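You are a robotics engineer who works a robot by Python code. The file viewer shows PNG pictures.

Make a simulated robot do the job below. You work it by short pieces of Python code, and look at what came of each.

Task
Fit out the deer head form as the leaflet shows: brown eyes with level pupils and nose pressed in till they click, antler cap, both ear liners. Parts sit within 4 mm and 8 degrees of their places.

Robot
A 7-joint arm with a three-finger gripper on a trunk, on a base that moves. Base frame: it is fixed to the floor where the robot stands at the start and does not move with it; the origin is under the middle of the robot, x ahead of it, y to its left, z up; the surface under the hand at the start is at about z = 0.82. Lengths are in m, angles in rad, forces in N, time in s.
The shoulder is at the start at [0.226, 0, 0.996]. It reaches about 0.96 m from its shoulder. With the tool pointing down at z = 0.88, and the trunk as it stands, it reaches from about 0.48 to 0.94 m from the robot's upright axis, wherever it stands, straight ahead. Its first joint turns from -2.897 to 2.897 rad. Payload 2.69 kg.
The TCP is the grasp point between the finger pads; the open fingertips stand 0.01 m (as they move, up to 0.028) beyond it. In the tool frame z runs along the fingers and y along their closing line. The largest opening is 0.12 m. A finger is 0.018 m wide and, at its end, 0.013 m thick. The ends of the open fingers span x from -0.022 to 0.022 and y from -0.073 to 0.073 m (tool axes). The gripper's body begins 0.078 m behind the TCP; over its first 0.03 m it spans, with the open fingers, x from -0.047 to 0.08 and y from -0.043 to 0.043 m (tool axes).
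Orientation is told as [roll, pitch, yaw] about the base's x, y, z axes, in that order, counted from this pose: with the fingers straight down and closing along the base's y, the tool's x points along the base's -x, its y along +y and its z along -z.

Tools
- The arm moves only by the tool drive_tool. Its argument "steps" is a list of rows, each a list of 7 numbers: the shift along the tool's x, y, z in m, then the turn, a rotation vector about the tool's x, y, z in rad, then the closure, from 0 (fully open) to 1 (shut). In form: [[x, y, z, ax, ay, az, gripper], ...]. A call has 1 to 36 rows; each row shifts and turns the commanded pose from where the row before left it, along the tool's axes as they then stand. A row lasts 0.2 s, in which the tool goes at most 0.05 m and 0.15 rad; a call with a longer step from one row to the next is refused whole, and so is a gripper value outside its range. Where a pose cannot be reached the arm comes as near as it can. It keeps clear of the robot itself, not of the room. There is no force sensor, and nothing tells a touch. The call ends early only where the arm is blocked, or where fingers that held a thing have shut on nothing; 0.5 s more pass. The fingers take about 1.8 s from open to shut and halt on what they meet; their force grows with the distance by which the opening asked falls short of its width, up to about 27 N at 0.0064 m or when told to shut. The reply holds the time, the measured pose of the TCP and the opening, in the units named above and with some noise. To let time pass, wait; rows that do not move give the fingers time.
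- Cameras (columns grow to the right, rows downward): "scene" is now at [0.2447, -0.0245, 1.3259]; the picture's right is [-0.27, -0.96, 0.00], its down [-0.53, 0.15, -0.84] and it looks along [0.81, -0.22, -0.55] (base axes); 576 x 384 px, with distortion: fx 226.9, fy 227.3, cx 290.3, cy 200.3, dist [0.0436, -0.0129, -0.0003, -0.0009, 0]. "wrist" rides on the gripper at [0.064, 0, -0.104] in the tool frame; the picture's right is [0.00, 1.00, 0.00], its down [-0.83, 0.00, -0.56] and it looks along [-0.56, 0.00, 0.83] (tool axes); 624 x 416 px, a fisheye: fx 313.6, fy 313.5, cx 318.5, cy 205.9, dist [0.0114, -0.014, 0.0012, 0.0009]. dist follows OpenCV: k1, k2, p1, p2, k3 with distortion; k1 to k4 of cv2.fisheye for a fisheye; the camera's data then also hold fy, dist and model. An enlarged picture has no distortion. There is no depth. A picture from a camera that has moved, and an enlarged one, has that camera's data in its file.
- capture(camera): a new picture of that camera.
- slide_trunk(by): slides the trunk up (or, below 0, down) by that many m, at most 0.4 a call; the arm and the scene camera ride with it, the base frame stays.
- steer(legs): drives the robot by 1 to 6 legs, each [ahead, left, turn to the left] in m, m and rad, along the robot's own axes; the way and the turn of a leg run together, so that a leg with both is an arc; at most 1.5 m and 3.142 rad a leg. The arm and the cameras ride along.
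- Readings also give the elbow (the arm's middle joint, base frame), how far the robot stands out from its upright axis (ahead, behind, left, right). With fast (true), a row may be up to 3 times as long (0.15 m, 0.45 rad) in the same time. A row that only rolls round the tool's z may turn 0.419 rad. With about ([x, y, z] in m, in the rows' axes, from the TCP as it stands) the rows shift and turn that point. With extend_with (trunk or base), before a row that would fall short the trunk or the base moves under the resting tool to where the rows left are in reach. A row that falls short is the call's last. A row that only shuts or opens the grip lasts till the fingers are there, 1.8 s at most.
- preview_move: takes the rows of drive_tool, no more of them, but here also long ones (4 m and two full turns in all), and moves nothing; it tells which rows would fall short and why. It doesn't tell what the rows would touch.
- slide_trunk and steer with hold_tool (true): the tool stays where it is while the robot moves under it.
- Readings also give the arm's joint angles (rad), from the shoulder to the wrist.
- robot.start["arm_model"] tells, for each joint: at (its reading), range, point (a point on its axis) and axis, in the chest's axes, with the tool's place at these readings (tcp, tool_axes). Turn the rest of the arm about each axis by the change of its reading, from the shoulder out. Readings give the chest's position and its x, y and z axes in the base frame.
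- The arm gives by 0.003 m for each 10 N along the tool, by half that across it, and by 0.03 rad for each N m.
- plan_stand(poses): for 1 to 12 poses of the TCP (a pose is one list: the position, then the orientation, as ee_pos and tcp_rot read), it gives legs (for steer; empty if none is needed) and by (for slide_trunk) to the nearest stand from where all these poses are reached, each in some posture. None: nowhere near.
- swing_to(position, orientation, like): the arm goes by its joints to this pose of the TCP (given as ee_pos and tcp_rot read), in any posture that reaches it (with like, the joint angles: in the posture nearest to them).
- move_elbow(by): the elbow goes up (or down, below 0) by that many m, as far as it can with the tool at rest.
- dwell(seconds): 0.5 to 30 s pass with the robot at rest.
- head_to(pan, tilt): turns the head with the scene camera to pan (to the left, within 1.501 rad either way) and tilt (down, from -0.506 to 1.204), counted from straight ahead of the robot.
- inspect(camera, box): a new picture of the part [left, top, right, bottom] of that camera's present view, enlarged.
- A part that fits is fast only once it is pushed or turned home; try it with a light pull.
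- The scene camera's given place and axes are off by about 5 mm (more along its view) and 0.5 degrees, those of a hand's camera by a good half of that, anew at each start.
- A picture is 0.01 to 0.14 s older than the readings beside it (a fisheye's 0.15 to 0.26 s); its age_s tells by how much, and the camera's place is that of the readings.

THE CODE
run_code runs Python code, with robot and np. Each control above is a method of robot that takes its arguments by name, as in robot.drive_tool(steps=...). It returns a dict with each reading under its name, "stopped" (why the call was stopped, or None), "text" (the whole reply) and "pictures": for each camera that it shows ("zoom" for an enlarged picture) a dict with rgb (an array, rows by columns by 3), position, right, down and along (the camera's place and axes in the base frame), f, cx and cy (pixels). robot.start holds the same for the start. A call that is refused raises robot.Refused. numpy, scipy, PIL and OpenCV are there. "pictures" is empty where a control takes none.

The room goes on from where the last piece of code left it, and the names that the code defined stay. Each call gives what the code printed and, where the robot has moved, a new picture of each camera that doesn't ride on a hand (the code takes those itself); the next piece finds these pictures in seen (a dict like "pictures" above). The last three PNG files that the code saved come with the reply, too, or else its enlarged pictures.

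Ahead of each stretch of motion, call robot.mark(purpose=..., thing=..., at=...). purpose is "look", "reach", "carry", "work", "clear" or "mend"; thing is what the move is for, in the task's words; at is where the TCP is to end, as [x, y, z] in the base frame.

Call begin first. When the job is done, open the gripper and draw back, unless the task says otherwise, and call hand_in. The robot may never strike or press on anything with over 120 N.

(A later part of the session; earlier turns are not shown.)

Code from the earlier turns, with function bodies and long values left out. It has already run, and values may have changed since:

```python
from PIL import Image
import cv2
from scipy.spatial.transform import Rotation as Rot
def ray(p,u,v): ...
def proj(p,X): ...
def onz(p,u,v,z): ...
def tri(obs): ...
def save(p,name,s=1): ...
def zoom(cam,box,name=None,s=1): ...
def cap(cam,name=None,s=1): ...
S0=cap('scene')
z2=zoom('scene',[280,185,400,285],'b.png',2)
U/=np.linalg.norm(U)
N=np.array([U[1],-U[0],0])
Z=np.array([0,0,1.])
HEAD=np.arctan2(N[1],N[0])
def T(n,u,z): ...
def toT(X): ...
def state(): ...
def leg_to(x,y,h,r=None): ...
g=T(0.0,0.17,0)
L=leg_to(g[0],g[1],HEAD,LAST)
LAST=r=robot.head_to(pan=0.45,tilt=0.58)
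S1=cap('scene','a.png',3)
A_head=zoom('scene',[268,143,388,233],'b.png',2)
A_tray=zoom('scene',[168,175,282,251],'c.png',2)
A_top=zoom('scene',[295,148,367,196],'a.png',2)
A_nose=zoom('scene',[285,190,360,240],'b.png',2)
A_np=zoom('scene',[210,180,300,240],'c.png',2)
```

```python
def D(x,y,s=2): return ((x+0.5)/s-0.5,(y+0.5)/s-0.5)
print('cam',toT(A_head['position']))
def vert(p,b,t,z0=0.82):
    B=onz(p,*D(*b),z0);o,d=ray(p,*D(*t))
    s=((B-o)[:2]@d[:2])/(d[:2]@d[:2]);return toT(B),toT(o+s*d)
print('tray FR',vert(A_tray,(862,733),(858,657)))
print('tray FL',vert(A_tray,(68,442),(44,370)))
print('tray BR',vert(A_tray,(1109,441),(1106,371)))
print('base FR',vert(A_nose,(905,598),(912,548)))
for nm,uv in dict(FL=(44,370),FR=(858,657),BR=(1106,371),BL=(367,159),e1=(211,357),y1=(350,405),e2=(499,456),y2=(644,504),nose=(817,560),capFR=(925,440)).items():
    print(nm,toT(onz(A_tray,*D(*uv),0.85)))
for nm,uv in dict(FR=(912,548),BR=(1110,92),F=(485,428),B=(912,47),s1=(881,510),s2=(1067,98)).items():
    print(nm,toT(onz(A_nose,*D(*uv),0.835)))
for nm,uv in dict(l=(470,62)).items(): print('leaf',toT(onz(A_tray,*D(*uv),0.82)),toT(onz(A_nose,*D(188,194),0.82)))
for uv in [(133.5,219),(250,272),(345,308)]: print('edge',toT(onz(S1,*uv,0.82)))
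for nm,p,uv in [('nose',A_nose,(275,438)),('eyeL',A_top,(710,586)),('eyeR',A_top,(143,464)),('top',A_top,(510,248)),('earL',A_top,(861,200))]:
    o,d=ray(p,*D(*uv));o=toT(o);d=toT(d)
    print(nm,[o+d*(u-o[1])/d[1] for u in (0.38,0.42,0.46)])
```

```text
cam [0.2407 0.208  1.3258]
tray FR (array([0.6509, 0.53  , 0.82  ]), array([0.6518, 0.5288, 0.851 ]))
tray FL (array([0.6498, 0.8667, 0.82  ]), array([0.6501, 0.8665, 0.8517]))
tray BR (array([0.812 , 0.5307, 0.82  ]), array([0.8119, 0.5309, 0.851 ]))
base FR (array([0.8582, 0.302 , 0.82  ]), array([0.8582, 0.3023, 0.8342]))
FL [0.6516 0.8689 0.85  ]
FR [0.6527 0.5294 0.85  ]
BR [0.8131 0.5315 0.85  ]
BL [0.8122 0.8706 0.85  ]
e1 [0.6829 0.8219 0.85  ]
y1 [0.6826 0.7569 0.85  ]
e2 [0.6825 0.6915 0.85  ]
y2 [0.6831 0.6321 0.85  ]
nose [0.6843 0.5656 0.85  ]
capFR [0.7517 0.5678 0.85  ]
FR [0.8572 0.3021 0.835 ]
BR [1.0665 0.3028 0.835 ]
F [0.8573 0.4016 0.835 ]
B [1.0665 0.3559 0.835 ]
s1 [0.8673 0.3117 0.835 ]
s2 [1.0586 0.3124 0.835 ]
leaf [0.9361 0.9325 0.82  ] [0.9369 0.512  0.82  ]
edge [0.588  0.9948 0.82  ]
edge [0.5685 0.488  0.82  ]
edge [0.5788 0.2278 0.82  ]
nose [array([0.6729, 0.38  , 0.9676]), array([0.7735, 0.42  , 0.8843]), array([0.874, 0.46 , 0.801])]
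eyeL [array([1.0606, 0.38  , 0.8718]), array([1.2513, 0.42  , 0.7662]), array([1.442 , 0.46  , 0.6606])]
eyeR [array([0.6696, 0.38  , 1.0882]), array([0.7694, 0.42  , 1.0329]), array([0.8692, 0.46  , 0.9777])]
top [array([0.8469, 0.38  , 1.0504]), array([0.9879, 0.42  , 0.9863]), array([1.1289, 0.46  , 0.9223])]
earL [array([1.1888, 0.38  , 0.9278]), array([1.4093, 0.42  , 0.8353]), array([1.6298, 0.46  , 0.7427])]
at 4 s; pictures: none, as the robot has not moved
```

```python
from scipy.optimize import least_squares
AM=robot.start['arm_model']
q0=np.array(AM['at']);QR=np.array(AM['range']);PT=np.array(AM['point']);AX=np.array(AM['axis']);AX/=np.linalg.norm(AX,axis=1)[:,None]
def rod(v): return cv2.Rodrigues(np.asarray(v,float))[0]
def fk(q):
    R=np.eye(3);t=np.zeros(3);pts=[];axs=[]
    for i in range(7):
        pts.append(R@PT[i]+t);axs.append(R@AX[i])
        Ri=rod(AX[i]*(q[i]-q0[i]));ti=PT[i]-Ri@PT[i]
        t=R@ti+t;R=R@Ri
    return R@np.array(AM['tcp'])+t,R@np.array(AM['tool_axes']).T,np.array(pts),np.array(axs)
def ikstep(q,p,R,n=30):
    q=q.copy()
    for k in range(n):
        P,Rm,pts,axs=fk(q)
        e=np.r_[p-P,0.3*Rot.from_matrix(R@Rm.T).as_rotvec()]
        if np.linalg.norm(e)<1e-4:break
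        J=np.r_[np.cross(axs,P-pts).T,0.3*axs.T]
        m=np.minimum(q-QR[:,0],QR[:,1]-q);w=np.clip(m/0.3,0.02,1)
        Jw=J*w
        dq=w*(Jw.T@np.linalg.solve(Jw@Jw.T+1e-5*np.eye(6),e))
        dq*=min(1,0.3/np.abs(dq).max())
        q=np.clip(q+dq,QR[:,0],QR[:,1])
    return q,np.linalg.norm(e)
def frame(z,x):
    z=np.array(z,float);z/=np.linalg.norm(z);x=np.array(x,float);x=x-z*(x@z);x/=np.linalg.norm(x);return np.c_[x,np.cross(z,x),z]
RT=np.c_[N,U,Z]
print(fk(np.zeros(7))[2],fk(np.zeros(7))[0])
# pupil directions
for nm,a,b in [('e1',(172,332),(234,320)),('e2',(475,443),(508,406))]:
    A=toT(onz(A_tray,*D(*a),0.863));B=toT(onz(A_tray,*D(*b),0.863));print(nm,A,B,(A+B)/2,np.degrees(np.arctan2(*(B-A)[[1,0]])))
for nm,uv in dict(t1=(398,28),t2=(513,20),t3=(645,88),t4=(738,73)).items():
    o,d=ray(A_np,*D(*uv));o=toT(o);d=toT(d);print(nm,[o+d*(n-o[0])/d[0] for n in (0.75,0.77,0.79)])
for nm,uv in dict(l=(482,445),f=(625,496),r=(730,420),nl=(408,660),nr=(600,650),nf=(500,705)).items(): print(nm,toT(onz(A_np,*D(*uv),0.851)))
for nm,uv in dict(e1=(429,500),e2=(689,578),FL=(320,531),FR=(769,665),BR=(791,543)).items(): print(nm,toT(onz(z2,*D(*uv),0.851)))
print(vert(z2,(752,724),(769,665)))
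print(vert(z2,(429,500),(485,127),0.851),vert(z2,(689,578),(757,187),0.851),vert(z2,(689,578),(700,520),0.851))
```

```text
[[ 0.1     0.      0.1   ]
 [ 0.1     0.      0.    ]
 [ 0.1    -0.     -0.108 ]
 [ 0.1354 -0.     -0.36  ]
 [ 0.1001  0.     -0.4751]
 [ 0.1001  0.     -0.7199]
 [ 0.1001 -0.     -0.7899]] [ 0.1001 -0.0001 -0.9553]
e1 [0.676 0.829 0.863] [0.6909 0.8151 0.863 ] [0.6835 0.8221 0.863 ] -43.13318245033116
e2 [0.6724 0.69   0.863 ] [0.693  0.6938 0.863 ] [0.6827 0.6919 0.863 ] 10.416396737954562
t1 [array([0.75  , 0.6266, 0.9776]), array([0.77  , 0.6431, 0.9639]), array([0.79  , 0.6595, 0.9503])]
t2 [array([0.75  , 0.5912, 0.9882]), array([0.77  , 0.6062, 0.9749]), array([0.79  , 0.6213, 0.9617])]
t3 [array([0.75  , 0.5544, 0.9783]), array([0.77  , 0.568 , 0.9646]), array([0.79  , 0.5816, 0.951 ])]
t4 [array([0.75  , 0.5279, 0.9889]), array([0.77  , 0.5405, 0.9756]), array([0.79  , 0.553 , 0.9624])]
l [0.7502 0.6171 0.851 ]
f [0.7478 0.5699 0.851 ]
r [0.7894 0.5622 0.851 ]
nl [0.6685 0.5828 0.851 ]
nr [0.6922 0.5421 0.851 ]
nf [0.6646 0.5529 0.851 ]
e1 [0.6723 0.2376 0.851 ]
e2 [0.6718 0.142  0.851 ]
FL [0.6417 0.2697 0.851 ]
FR [0.6437 0.1106 0.851 ]
BR [0.7031 0.1109 0.851 ]
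(array([0.644 , 0.1109, 0.82  ]), array([0.644 , 0.1105, 0.8507]))
(array([0.6723, 0.2376, 0.851 ]), array([0.6734, 0.2319, 1.0179])) (array([0.6718, 0.142 , 0.851 ]), array([0.6717, 0.1471, 1.0191])) (array([0.6718, 0.142 , 0.851 ]), array([0.6718, 0.1425, 0.8796]))
at 4 s; pictures: none, as the robot has not moved
```

```python
def zavg(cam,box,n=4):
    ps=[zoom(cam,box) for i in range(n)]
    p=dict(ps[0]);p['rgb']=np.mean([x['rgb'].astype(float) for x in ps],0).round().astype(np.uint8)
    for k in ('position','right','down','along'): p[k]=np.mean([x[k] for x in ps],0)
    p['sd']=np.std([np.r_[x['position'],x['along']] for x in ps],0)
    return p
def crop(p,box,name,s=4,gam=0.7,pts=None,lines=None):
    x0,y0,x1,y1=box
    a=(255*(p['rgb'][y0:y1,x0:x1]/255.)**gam).astype(np.uint8)
    a=cv2.resize(a,None,fx=s,fy=s,interpolation=cv2.INTER_CUBIC)
    f=lambda P:((np.atleast_2d(P)-[x0,y0]+0.5)*s-0.5)
    if pts is not None:
        for P in f(pts): cv2.circle(a,tuple(int(round(v*16)) for v in P),24,(0,255,0),-1,cv2.LINE_AA,4)
    for L in lines or []:
        cv2.polylines(a,[np.round(f(L)*16).astype(np.int32)],True,(0,255,255),1,cv2.LINE_AA,4)
    Image.fromarray(a).save(name)
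A_top=zavg('scene',[295,148,367,196]);print(A_top['sd'])
A_nose=zavg('scene',[285,190,360,240])
crop(A_top,(300,225,410,360),'a.png',7)
crop(A_top,(30,170,130,295),'b.png',7)
crop(A_top,(380,45,480,155),'c.png',8)
```

```text
[0. 0. 0. 0. 0. 0.]
at 4 s; pictures: a.png, b.png, c.png
```

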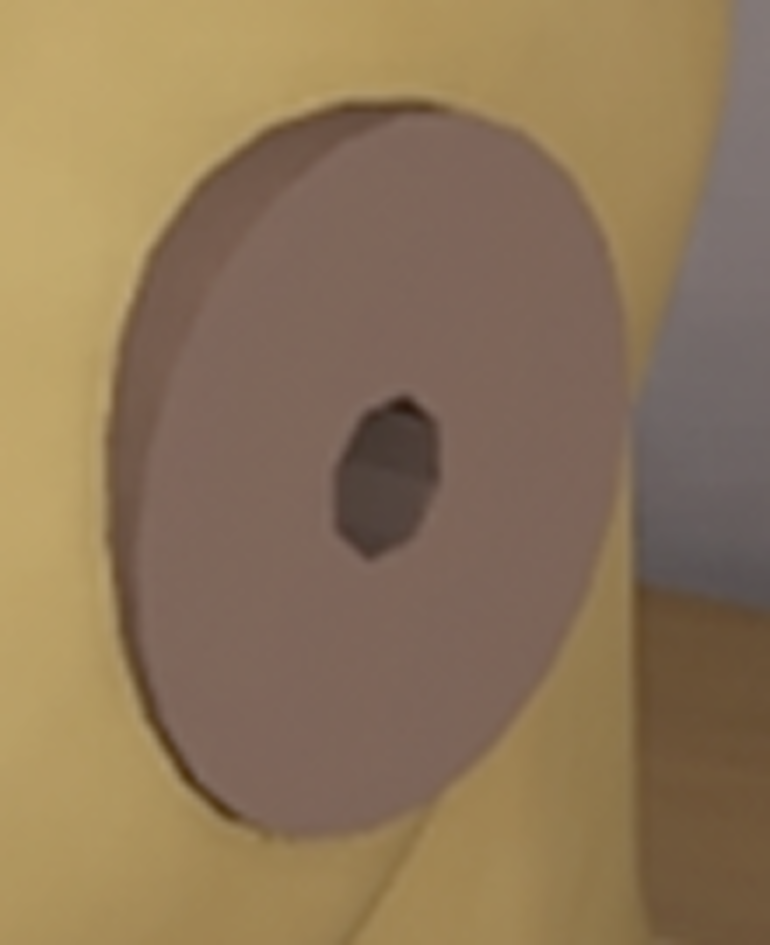

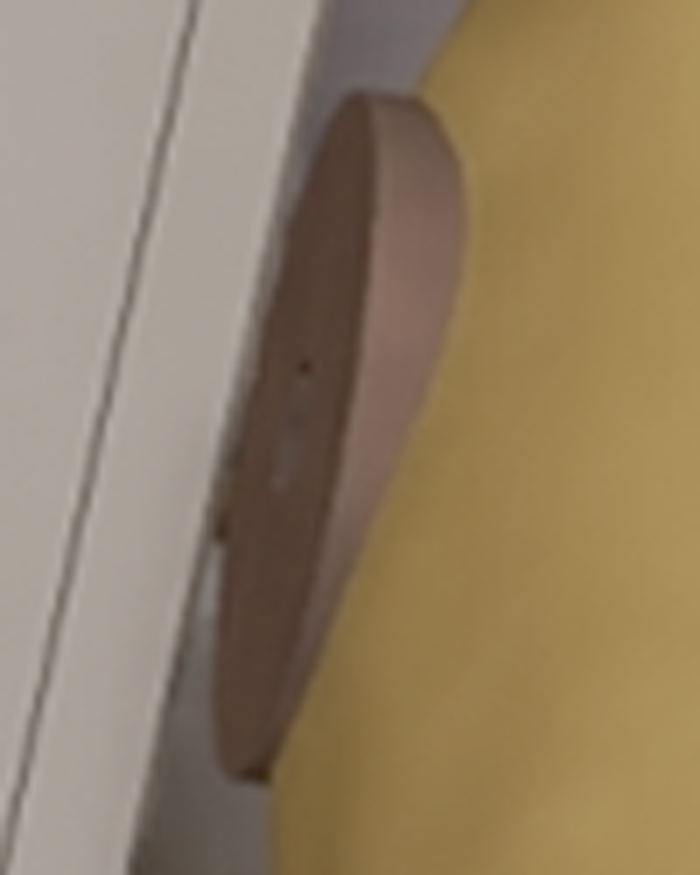

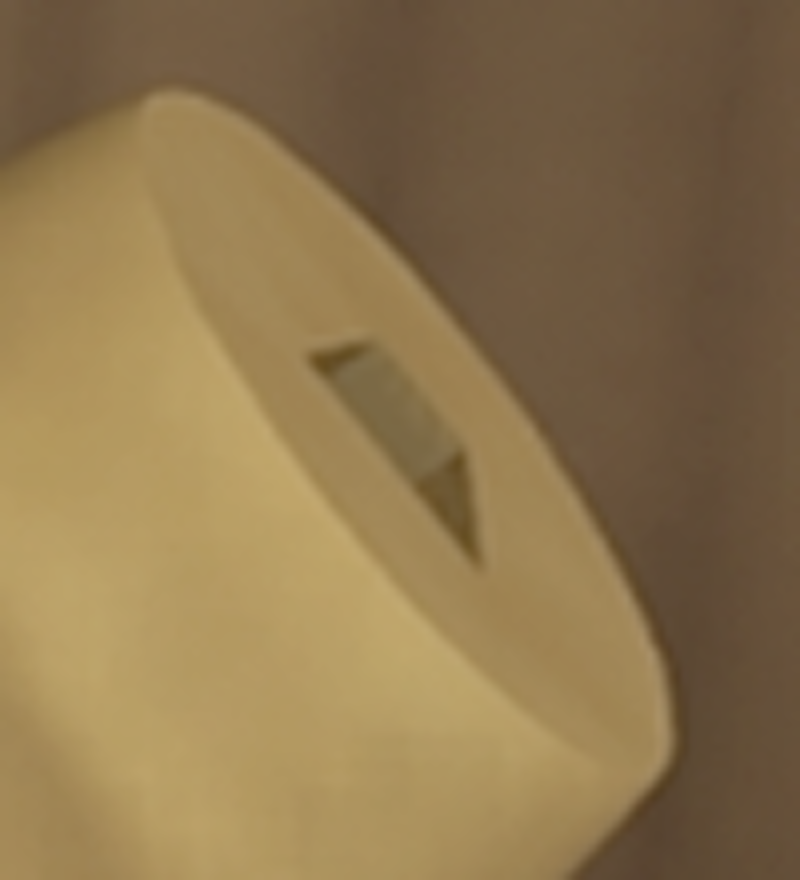

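```python
def C(box,s,pts): return (np.array(pts,float)+0.5)/s-0.5+np.array(box[:2])
def rayT(p,u,v):
    o,d=ray(p,u,v);return toT(o),toT(d)
def projT(p,X): return proj(p,np.atleast_2d(X)@RT.T)
def circ_res(p,pts,c,nrm,r):
    # pixel-ish residuals of pts against projected circle
    F=frame(nrm,[0.3,0.1,1] if abs(nrm[2])<0.9 else [1,0,0]);t=np.linspace(0,2*np.pi,361)
    P=projT(p,c+r*(np.outer(np.cos(t),F[:,0])+np.outer(np.sin(t),F[:,1])))
    out=[]
    for q in pts:
        i=np.argmin(np.linalg.norm((P[:-1]+P[1:])/2-q,axis=1));e=P[i+1]-P[i];e/=np.linalg.norm(e);w=q-P[i]
        out.append(e[0]*w[1]-e[1]*w[0])
    return np.array(out)
def circ_line(p,c,nrm,r):
    F=frame(nrm,[0.3,0.1,1] if abs(nrm[2])<0.9 else [1,0,0]);t=np.linspace(0,2*np.pi,91)
    return projT(p,c+r*(np.outer(np.cos(t),F[:,0])+np.outer(np.sin(t),F[:,1])))
aL=C((300,225),7,[(450,110),(520,130),(575,183),(612,260),(629,350),(630,430),(617,520),(585,610),(540,690),(480,762),(400,815),(310,837),(240,820),(180,760),(145,670),(137,560),(150,450),(185,345),(240,245),(310,167),(380,122)])
aR=C((30,170),7,[(358,92),(374,130),(376,200),(366,320),(345,450),(318,580),(285,690),(240,777),(215,725),(217,620),(255,380),(292,230),(325,135)])
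aE=C((380,45),8,[(175,90),(250,125),(370,225),(480,355),(580,500),(650,635),(673,730),(640,775),(560,742),(450,640),(350,525),(250,388),(175,255),(142,140)])
hL=C((300,225),7,[(387,477)])[0];hR=C((30,170),7,[(294,437)])[0]
def f(x):
    n,w,z,a,e,r=x;uc=0.38
    cL=np.array([n,uc-w,z]);cR=np.array([n,uc+w,z])
    nL=np.array([-np.sin(a)*np.cos(e),-np.cos(a)*np.cos(e),np.sin(e)]);nR=nL*[1,-1,1]
    return np.r_[circ_res(A_top,aL,cL,nL,r),circ_res(A_top,aR,cR,nR,r),projT(A_top,cL)[0]-hL]
s=least_squares(f,[0.805,0.054,1.013,0.43,0.1,0.02],x_scale=[.01,.01,.01,.1,.1,.01],diff_step=1e-4);print(s.x,np.degrees(s.x[3:5]),np.std(s.fun))
def fitc(p,pts,c0,n0,r):
    def f(x):
        nn=np.array(n0,float);F=frame(nn,[0.3,0.1,1]);nn=F@[x[3],x[4],1];nn/=np.linalg.norm(nn);f.n=nn
        return circ_res(p,pts,x[:3],nn,r)
    s=least_squares(f,np.r_[c0,0.001,0.001],x_scale=[.01,.01,.01,.1,.1]);f(s.x);return s.x[:3],f.n,np.std(s.fun)
print(fitc(A_top,aL,[0.805,0.326,1.013],[-0.42,-0.9,0.1],s.x[5]))
print(fitc(A_top,aE,[0.89,0.326,1.053],[0.2,-0.75,0.6],0.021))
aN=np.array([D(*x) for x in [(185,412),(200,373),(250,353),(300,363),(345,396),(370,455),(355,500),(305,521),(255,509),(205,466)]])
print(fitc(A_nose,aN,[0.673,0.38,0.9676],[-1,0,0],0.017))
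```

```text
[0.8043 0.0538 1.0137 0.4473 0.1979 0.0186] [25.6307 11.3416] 0.26841794263498536
(array([0.804 , 0.3261, 1.0139]), array([-0.425 , -0.8836,  0.1968]), np.float64(0.3068840191759829))
(array([0.9333, 0.3335, 1.0357]), array([ 0.163 , -0.6799,  0.7149]), np.float64(0.1707885360025232))
(array([0.6806, 0.3827, 0.9615]), array([-0.9999, -0.0078,  0.0109]), np.float64(0.2831820318003803))
at 4 s; pictures: none, as the robot has not moved
```

```python
ch=np.array(robot.start['chest position'])
P,Rm,pts,axs=fk(np.array(robot.start['joint angles']));pts=pts+ch;P=P+ch
def cl(p,c,nrm,r): return circ_line(p,toT(c),toT(nrm),r)
ls=[cl(S0,pts[5]+k*axs[5],axs[5],0.046) for k in (-0.045,0,0.045)]+[cl(S0,P+np.array([0,0,k]),Z,0.04) for k in (0.15,0.165,0.19)]
crop(S0,(360,85,540,280),'a.png',6,lines=ls)
crop(S0,(360,85,540,280),'b.png',6)
```

```text
at 4 s; pictures: a.png, b.png
```

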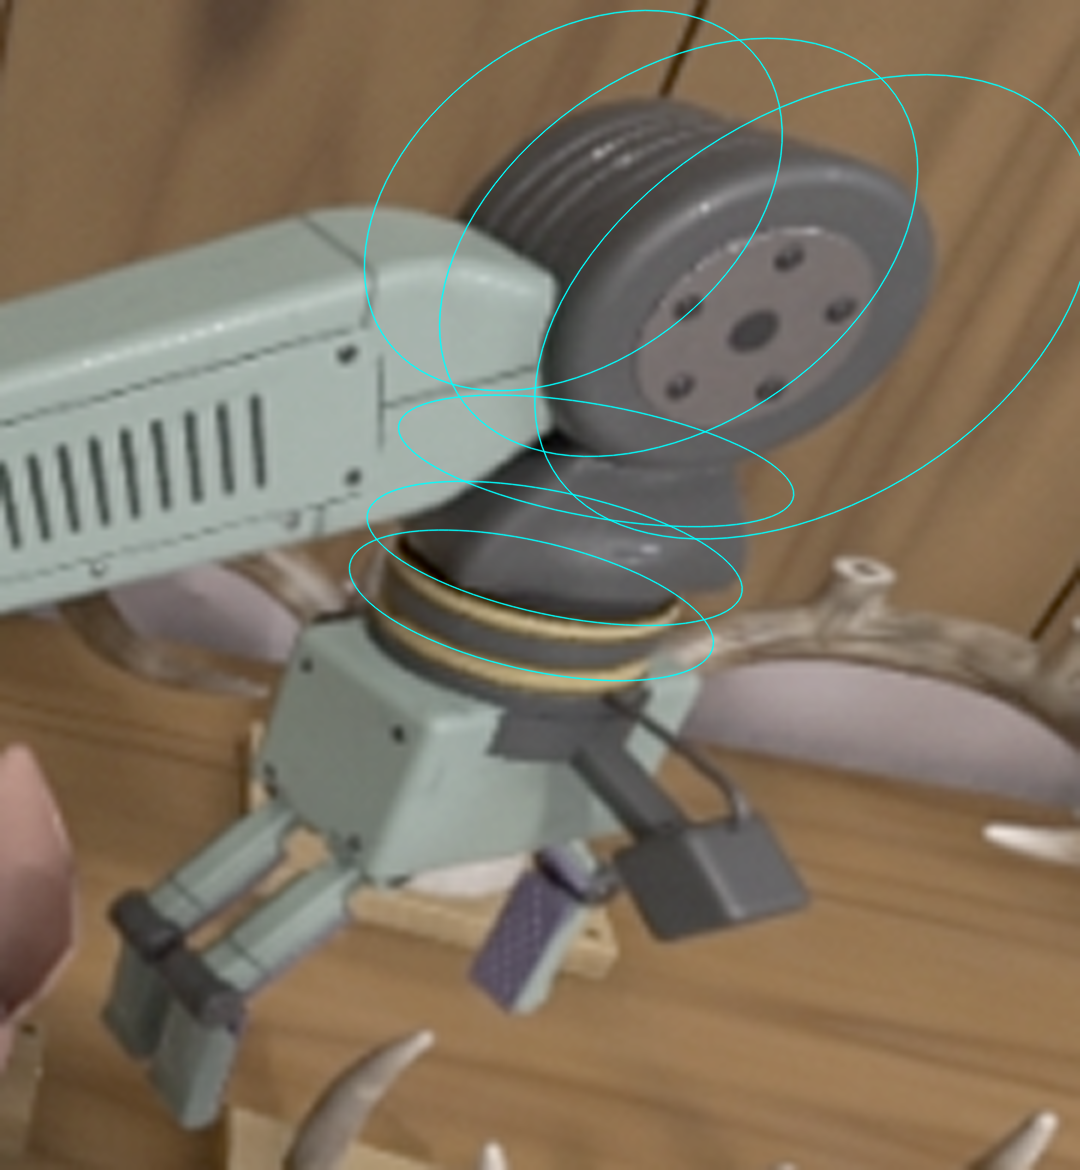

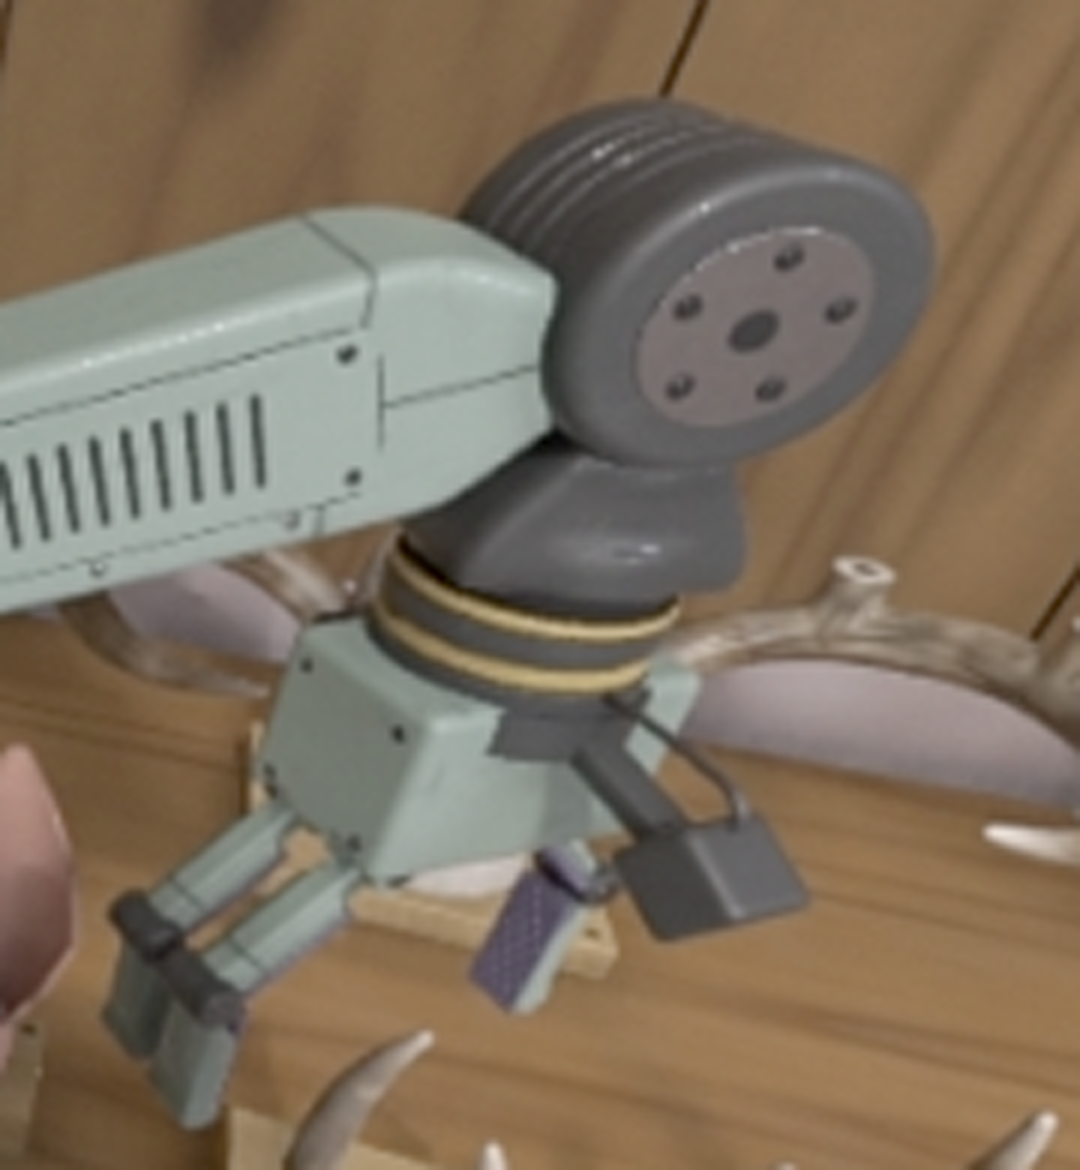

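```python
from scipy.interpolate import PchipInterpolator
from scipy.spatial.transform import Slerp
A_np=zavg('scene',[210,180,300,240]);A_tray=zavg('scene',[168,175,282,251]);A_ear=zavg('scene',[300,210,420,290])
R0=np.diag([-1.,1,-1])
def pose(r):
    return toT(np.array(r['ee_pos'])),RT.T@Rot.from_euler('xyz',r['tcp_rot']).as_matrix()@R0
def mark(p,t,at): robot.mark(purpose=p,thing=t,at=[float(x) for x in RT@np.asarray(at)])
def show(r):
    p,R=pose(r);print('t',r['time'],'stop',r['stopped'],'p',p,'x',R[:,0],'z',R[:,2],'w',r['grip_width']);print(' q',r['joint angles'],'elbow',toT(np.array(r['elbow'])),'trunk',r['trunk travel left (down, up)'])
g=T(0.0,0.38,0)
mark('reach','brown eye',[0.484,0.035,0.999])
LAST=r=robot.steer(legs=[leg_to(g[0],g[1],HEAD,LAST)]);show(r)
CMD=list(pose(r))+[0.0]
B_tray=zavg('scene',[185,205,335,305]);save(B_tray,'a.png',2)
```

```text
t 6.2 stop None p [0.4834 0.0362 0.9995] x [-1.     -0.0027 -0.001 ] z [ 0.001 -0.002 -1.   ] w 0.1197
 q [-0.042, 1.838, 1.133, 1.84, 1.176, 1.901, 1.216] elbow [0.5673 0.3643 1.1047] trunk [-0.573, 0.04]
at 6 s; pictures: scene, a.png
```

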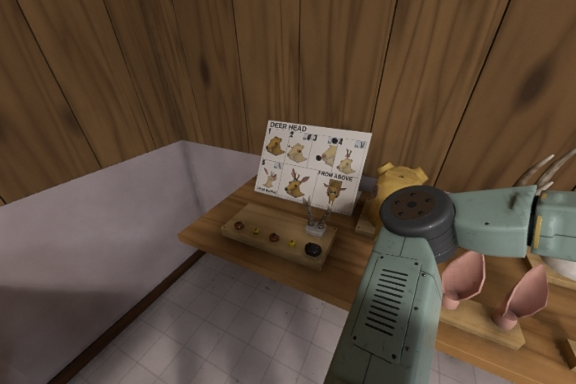

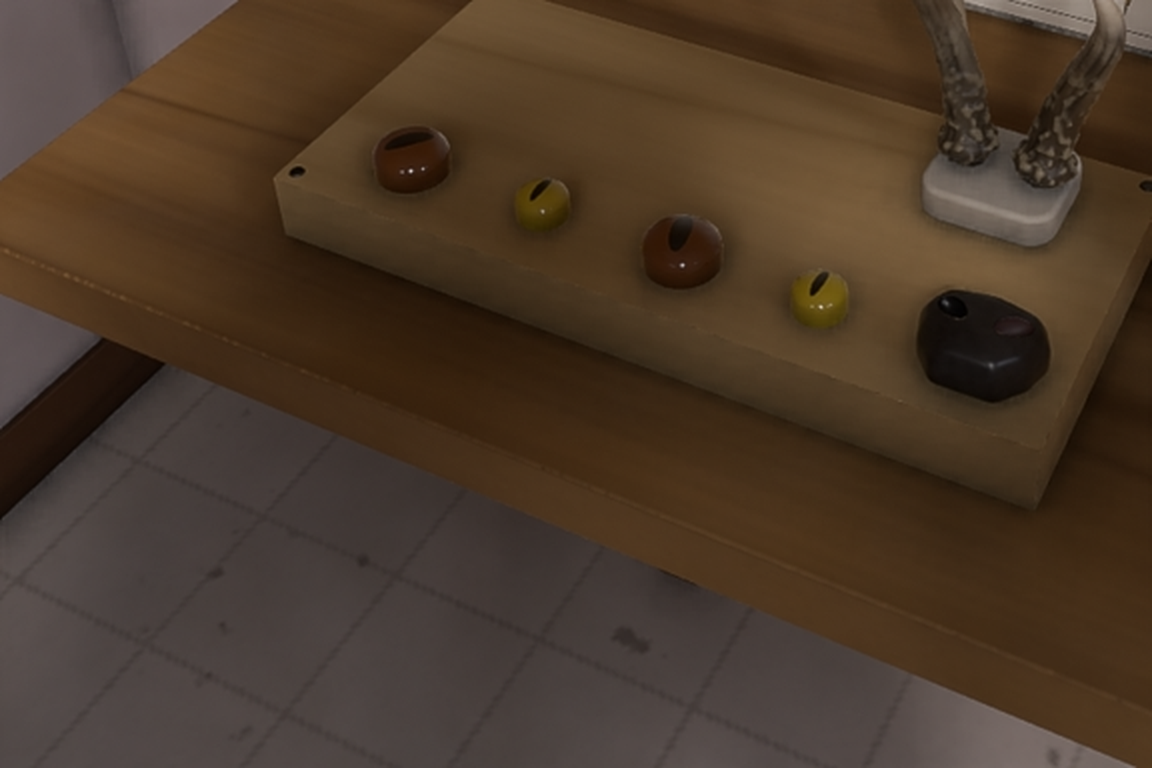

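```python
B_eyes=zavg('scene',[215,205,299,261]);B_np=zavg('scene',[262,193,376,269]);B_ear=zavg('scene',[410,245,566,349])
crop(B_eyes,(0,0,576,384),'a.png',2);crop(B_np,(0,0,576,384),'b.png',2);crop(B_ear,(0,0,576,384),'c.png',2)
```

```text
at 6 s; pictures: a.png, b.png, c.png
```

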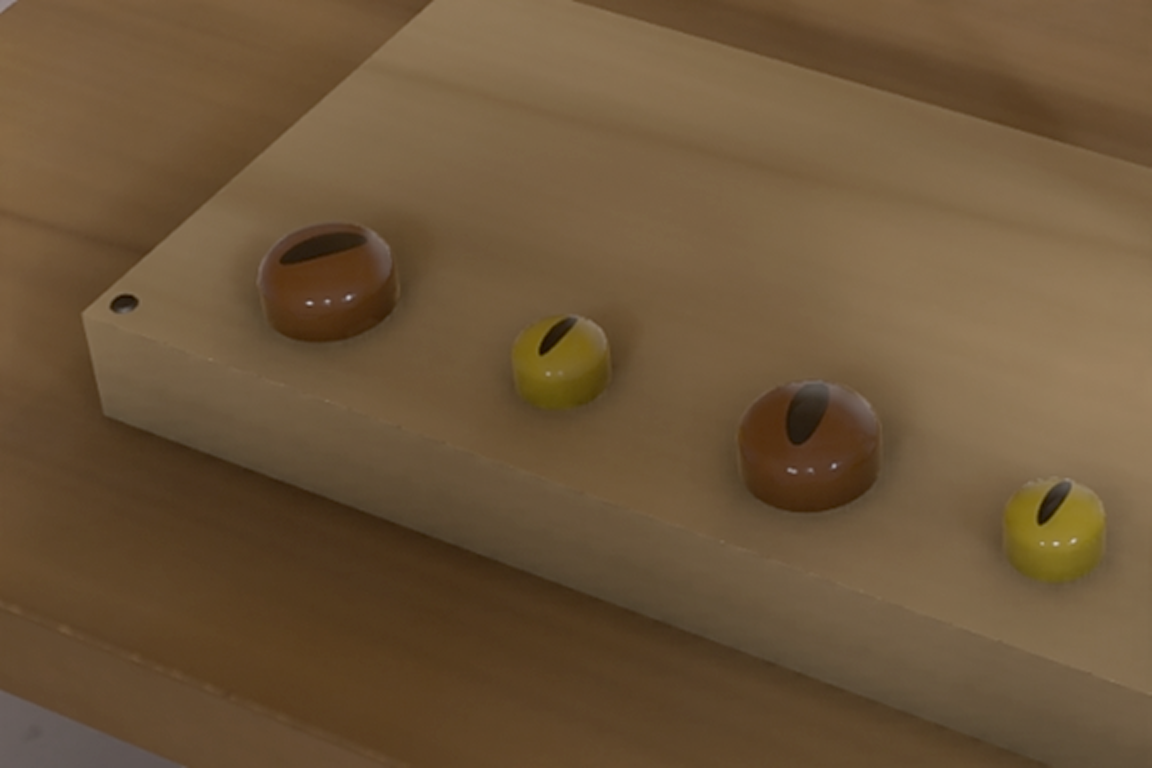

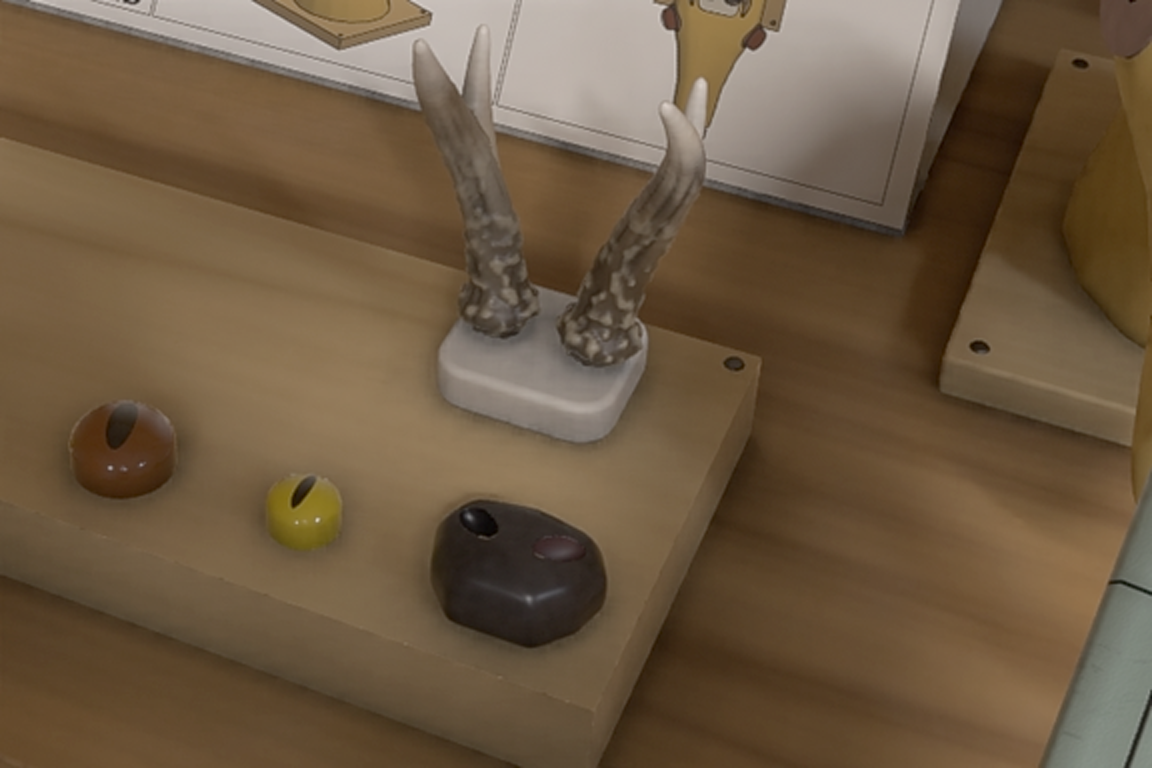

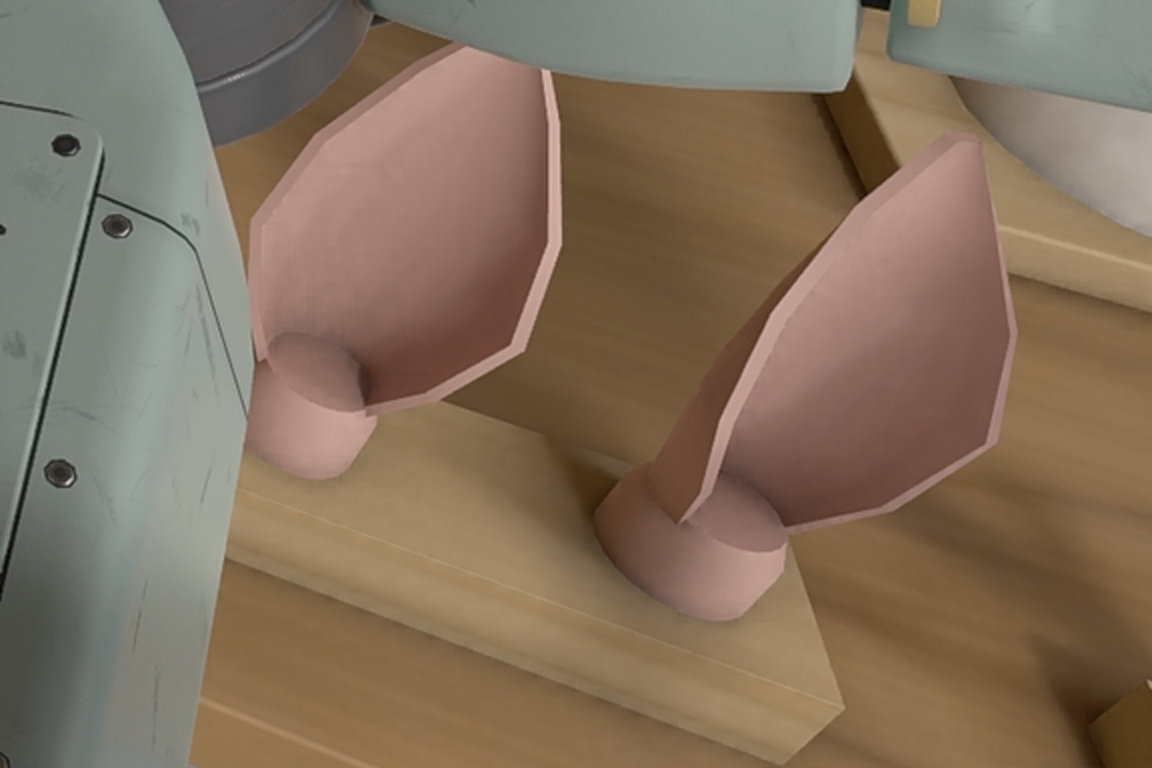

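```python
def triT(*obs):
    X,e=tri([(p,*D(*uv)) for p,uv in obs]);return toT(X),e
print('scrFL',triT((A_tray,(72,364)),(B_eyes,(124,304))))
print('scrBR',triT((A_np,(834,414)),(B_np,(734,364))))
print('cBR',triT((A_np,(869,407)),(B_np,(762,357))))
for a,b in [((398,28),(420,42)),((513,20),(483,27)),((645,88),(666,104)),((738,73),(702,81))]: print('tip',triT((A_np,a),(B_np,b)))
print('ear2 tip',triT((z2,(757,187)),(B_ear,(962,136))),triT((z2,(769,665)),(B_ear,(843,708))))
print('pup e2',triT((A_np,(74,498)),(B_eyes,(796,446))),triT((A_np,(110,451)),(B_eyes,(820,382))))
print('pup e1',triT((A_tray,(172,332)),(B_eyes,(280,261))),triT((A_tray,(234,320)),(B_eyes,(367,237))))
print('nostr',triT((A_np,(452,568)),(B_np,(478,521))),triT((A_np,(533,595)),(B_np,(559,548))))
print(toT(onz(B_np,*D(979,347),0.835)),toT(onz(B_np,*D(1080,63),0.835)))
for uv in [(738,440),(883,440),(806,512)]: print(toT(onz(B_eyes,*D(*uv),0.86)),toT(onz(B_eyes,*D(*uv),0.85)))

def path(wps,v=0.045,w=0.135,wz=0.135,ease=True,start=None):
    """wps: (p,R,g) in bench frame; returns poses, one per row"""
    P=[start or CMD]+[list(x) for x in wps]
    c=[0]
    for a,b in zip(P,P[1:]):
        ang=np.linalg.norm(Rot.from_matrix(a[1].T@b[1]).as_rotvec())
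        c.append(c[-1]+max(np.linalg.norm(np.array(b[0])-a[0])/v,ang/w,abs(b[2]-a[2])/0.11,1e-3))
    pi=PchipInterpolator(c,np.array([x[0] for x in P]));sl=Slerp(c,Rot.from_matrix([x[1] for x in P]))
    s=np.linspace(0,c[-1],600);pp=pi(s);rr=sl(s)
    ds=np.maximum(np.linalg.norm(np.diff(pp,axis=0),axis=1)/v,(rr[:-1].inv()*rr[1:]).magnitude()/w)
    gg=np.interp(s,c,[x[2] for x in P]);ds=np.maximum(ds,np.abs(np.diff(gg))/0.11)+1e-9
    L=np.r_[0,np.cumsum(ds)]
    n=int(np.ceil(L[-1]-1e-3))
    wt=np.ones(max(n,1))
    if ease and n>=3: wt=np.r_[0.5,np.ones(n-1),0.5]
    t=np.clip(np.interp(np.cumsum(wt)/wt.sum()*L[-1],L,s),0,c[-1]);t[-1]=c[-1]
    return [[pi(x),sl(x).as_matrix(),float(np.interp(x,c,[y[2] for y in P]))] for x in t]
def rows_of(ps):
    a=CMD;out=[]
    for b in ps:
        out.append([float(x) for x in np.r_[a[1].T@(b[0]-a[0]),Rot.from_matrix(a[1].T@b[1]).as_rotvec(),b[2]]]);a=b
    return out
LOG=[]
def run(ps,**k):
    global CMD,LAST
    r=robot.drive_tool(steps=rows_of(ps),**k);LAST=r;show(r)
    p,R=pose(r)
    if r['stopped']: print(r['text']);CMD=[p,R,ps[-1][2]]
    else: CMD=[np.array(ps[-1][0]),ps[-1][1],ps[-1][2]]
    print(' err tool mm',1000*CMD[1].T@(p-CMD[0]),'rot mrad',1000*Rot.from_matrix(CMD[1].T@R).as_rotvec())
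    LOG.append((list(CMD),r));return r
def prev(ps): print(len(ps),robot.preview_move(steps=rows_of(ps))['text'])
def sim(ps,q=None,ch=None,every=3):
    q=np.array(LAST['joint angles'] if q is None else q);ch=toT(np.array(LAST['chest position'])) if ch is None else ch
    for i,(p,R,g) in enumerate(ps):
        q,e=ikstep(q,p-ch,R)
        if i%every==0 or i==len(ps)-1: print(i,np.round(p,3),np.round(q,2),round(e,4),'elb',np.round(fk(q)[2][3]+ch,3))
    return q
def down(h): return frame([0,0,-1],[np.cos(np.radians(h)),np.sin(np.radians(h)),0])
def G(w): return 1-w/0.12
ps=path([([0.57,0.36,1.0],down(-140),G(0.09)),([0.62,0.60,0.98],down(-100),G(0.07)),([0.683,0.692,0.935],down(-80),G(0.052))])
prev(ps);sim(ps)
```

```text
scrFL (array([0.6575, 0.8618, 0.8507]), array([0.0002, 0.0002]))
scrBR (array([0.8032, 0.5371, 0.8517]), array([0.0001, 0.0001]))
cBR (array([0.8106, 0.5302, 0.8515]), array([0.0001, 0.0001]))
tip (array([0.75  , 0.6267, 0.9776]), array([0., 0.]))
tip (array([0.7934, 0.6239, 0.9592]), array([0.0002, 0.0002]))
tip (array([0.7488, 0.5537, 0.9788]), array([0.0003, 0.0003]))
tip (array([0.7938, 0.5556, 0.9594]), array([0.0004, 0.0004]))
ear2 tip (array([0.6845, 0.1475, 1.0098]), array([0.0008, 0.0008])) (array([0.6443, 0.1106, 0.8486]), array([0.0012, 0.0012]))
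pup e2 (array([0.6704, 0.6865, 0.865 ]), array([0.0002, 0.0002])) (array([0.6907, 0.692 , 0.8649]), array([0., 0.]))
pup e1 (array([0.6739, 0.8265, 0.8645]), array([0.0005, 0.0005])) (array([0.69  , 0.8138, 0.864 ]), array([0., 0.]))
nostr (array([0.6825, 0.5767, 0.872 ]), array([0., 0.])) (array([0.682 , 0.5527, 0.8725]), array([0., 0.]))
[0.8666 0.4709 0.835 ] [1.0589 0.4715 0.835 ]
[0.6709 0.7017 0.86  ] [0.6802 0.7078 0.85  ]
[0.6848 0.6732 0.86  ] [0.6944 0.6786 0.85  ]
[0.6578 0.6773 0.86  ] [0.6668 0.6828 0.85  ]
17 every row is in reach
0 [0.49  0.057 1.   ] [-0.11  1.83  1.11  1.89  1.16  1.9   1.18] 0.0 elb [0.57  0.385 1.104]
3 [0.526 0.184 1.   ] [-0.5   1.8   1.02  2.06  1.08  1.92  1.1 ] 0.0 elb [0.544 0.518 1.097]
6 [0.559 0.312 1.   ] [-0.89  1.78  0.98  2.11  1.06  1.94  1.16] 0.0 elb [0.467 0.631 1.091]
9 [0.585 0.441 0.997] [-1.22  1.77  1.02  2.05  1.11  1.95  1.24] 0.0 elb [0.375 0.696 1.086]
12 [0.611 0.57  0.985] [-1.4   1.75  1.1   1.87  1.24  1.95  1.27] 0.0 elb [0.315 0.721 1.076]
15 [0.67  0.677 0.945] [-1.35  1.67  1.2   1.54  1.47  1.94  1.22] 0.0 elb [0.337 0.72  1.046]
16 [0.683 0.692 0.935] [-1.32  1.65  1.21  1.47  1.52  1.94  1.22] 0.0 elb [0.347 0.717 1.039]
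at 6 s; pictures: scene
```

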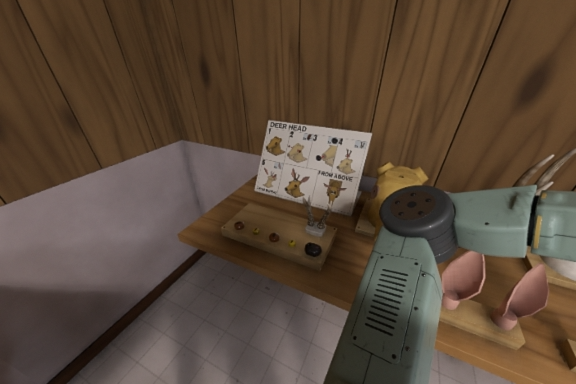

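```python
E2=np.array([0.6805,0.6893,0.8515]);E1=np.array([0.6815,0.820,0.8515])
ps=path([([0.56,0.36,1.0],down(-155),G(0.09)),([0.63,0.61,0.985],down(-135),G(0.065)),([E2[0],E2[1],0.93],down(-127),G(0.05))])
mark('reach','brown eye',[E2[0],E2[1],0.88])
r=run(ps)
W1=cap('wrist','a.png',2)
G1=zavg('scene',[215,150,365,250]);crop(G1,(0,0,576,384),'b.png',2)
```

```text
t 10.7 stop None p [0.683  0.6883 0.9299] x [-0.6037 -0.7972 -0.002 ] z [-0.0012  0.0034 -1.    ] w 0.0497
 q [-1.365, 1.84, 1.421, 1.491, 1.316, 1.74, 2.053] elbow [0.3282 0.713  1.0948] trunk [-0.573, 0.04]
 err tool mm [-0.7311 -2.5648  0.1   ] rot mrad [-2.9977 -2.0035  2.3112]
at 11 s; pictures: scene, a.png, b.png
```

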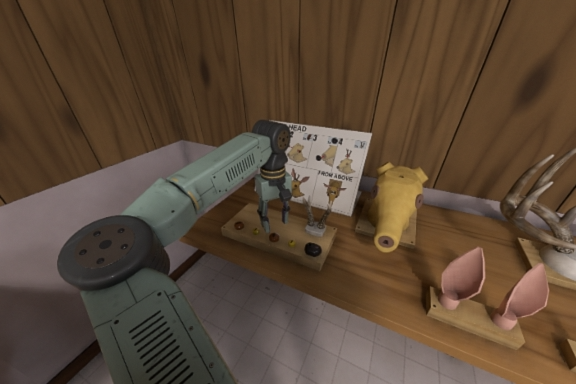

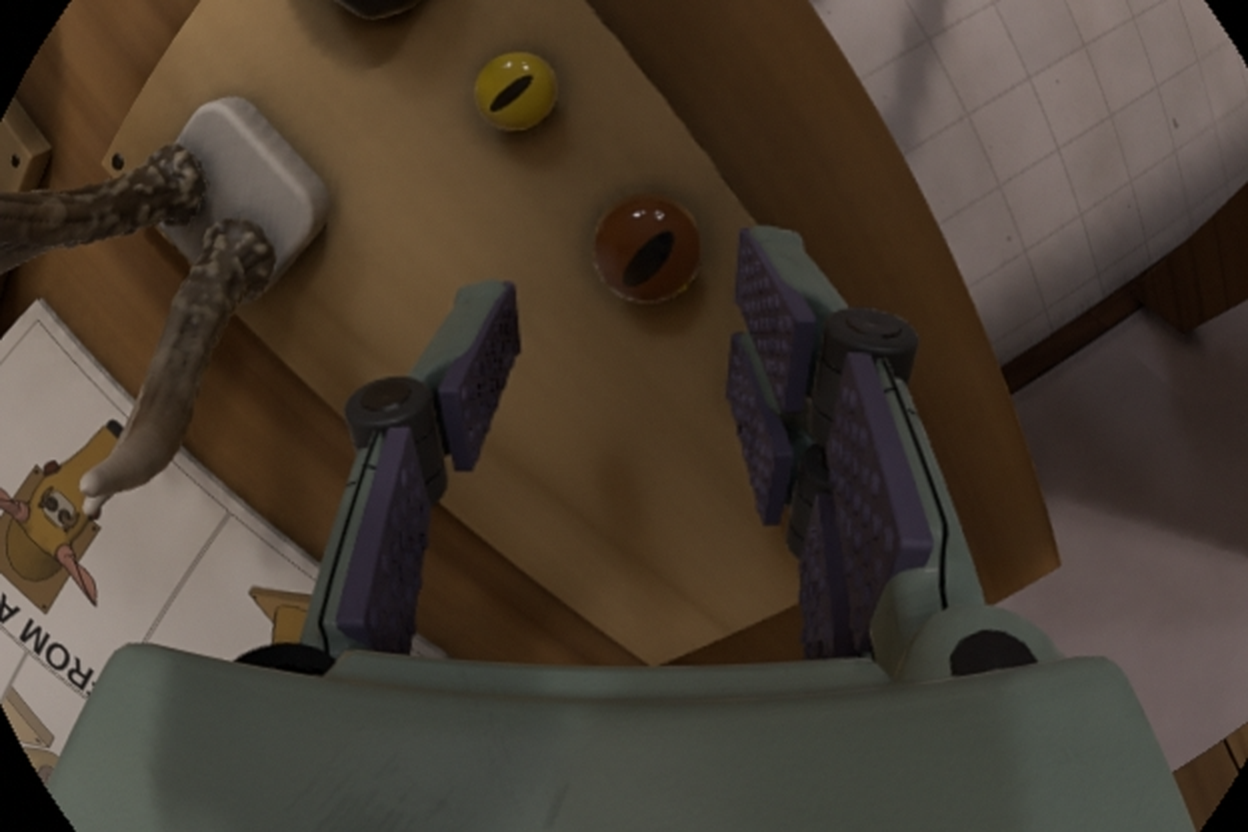

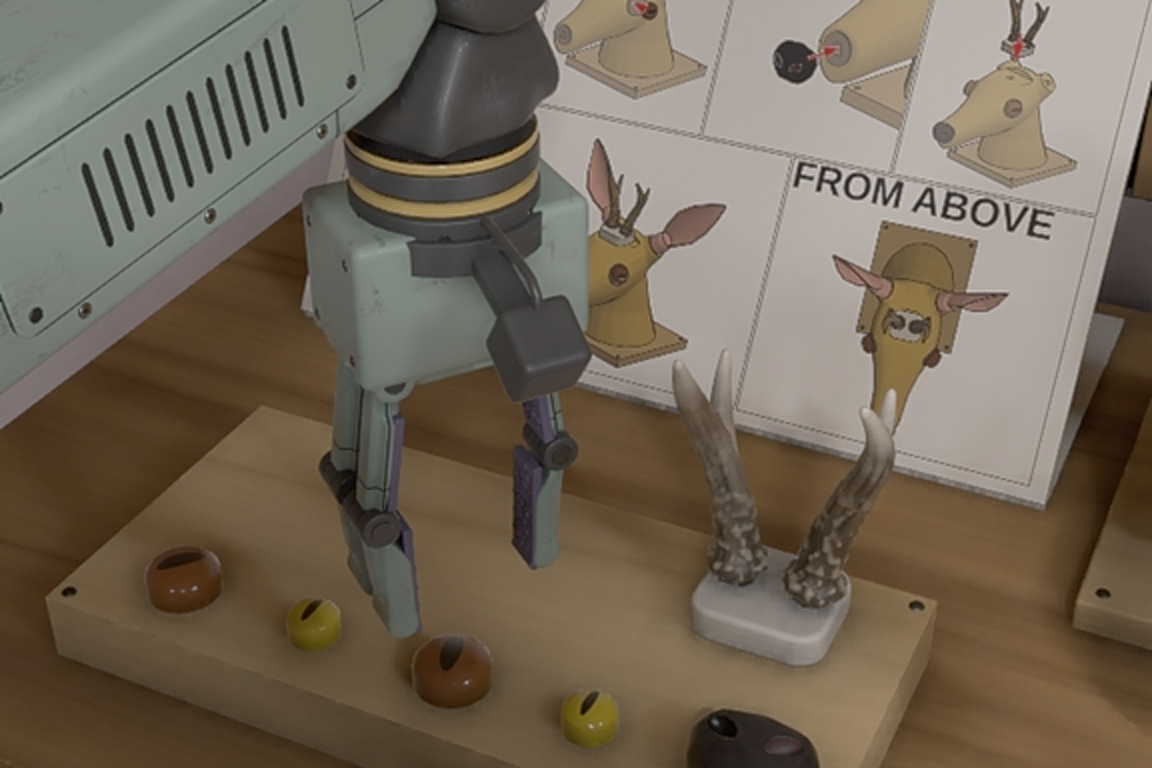

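```python
B_top=zavg('scene',[350,158,452,226]);B_nose=zavg('scene',[340,200,436,264])
W1z=zavg('wrist',[210,70,426,214]);print({k:v for k,v in W1z.items() if k!='rgb'},W1z['rgb'].shape)
print({k:v for k,v in W1.items() if k!='rgb'})
def full(p,name,s=2,**k): crop(p,(0,0,p['rgb'].shape[1],p['rgb'].shape[0]),name,s,**k)
full(W1z,'a.png');full(B_top,'b.png');full(B_nose,'c.png')
G1b=zavg('scene',[235,195,325,255]);B_ear2=zavg('scene',[410,240,566,344])
R1=r
```

```text
{'position': array([0.9005, 0.0973, 1.033 ]), 'right': array([-0.2528,  0.9675,  0.0045]), 'down': array([0.8039, 0.2075, 0.5574]), 'along': array([ 0.5383,  0.1444, -0.8302]), 'f': 813.9, 'cx': 313.3, 'cy': 497.5, 'age_s': 0.244, 'sd': array([0., 0., 0., 0., 0., 0.])} (624, 624, 3)
{'position': array([0.9005, 0.0973, 1.033 ]), 'right': array([-0.2528,  0.9675,  0.0045]), 'down': array([0.8039, 0.2075, 0.5574]), 'along': array([ 0.5383,  0.1444, -0.8302]), 'f': 313.6, 'cx': 318.5, 'cy': 205.9, 'fy': 313.5, 'dist': array([ 0.0114, -0.014 ,  0.0012,  0.0009]), 'model': 'fisheye', 'age_s': 0.244}
at 11 s; pictures: a.png, b.png, c.png
```

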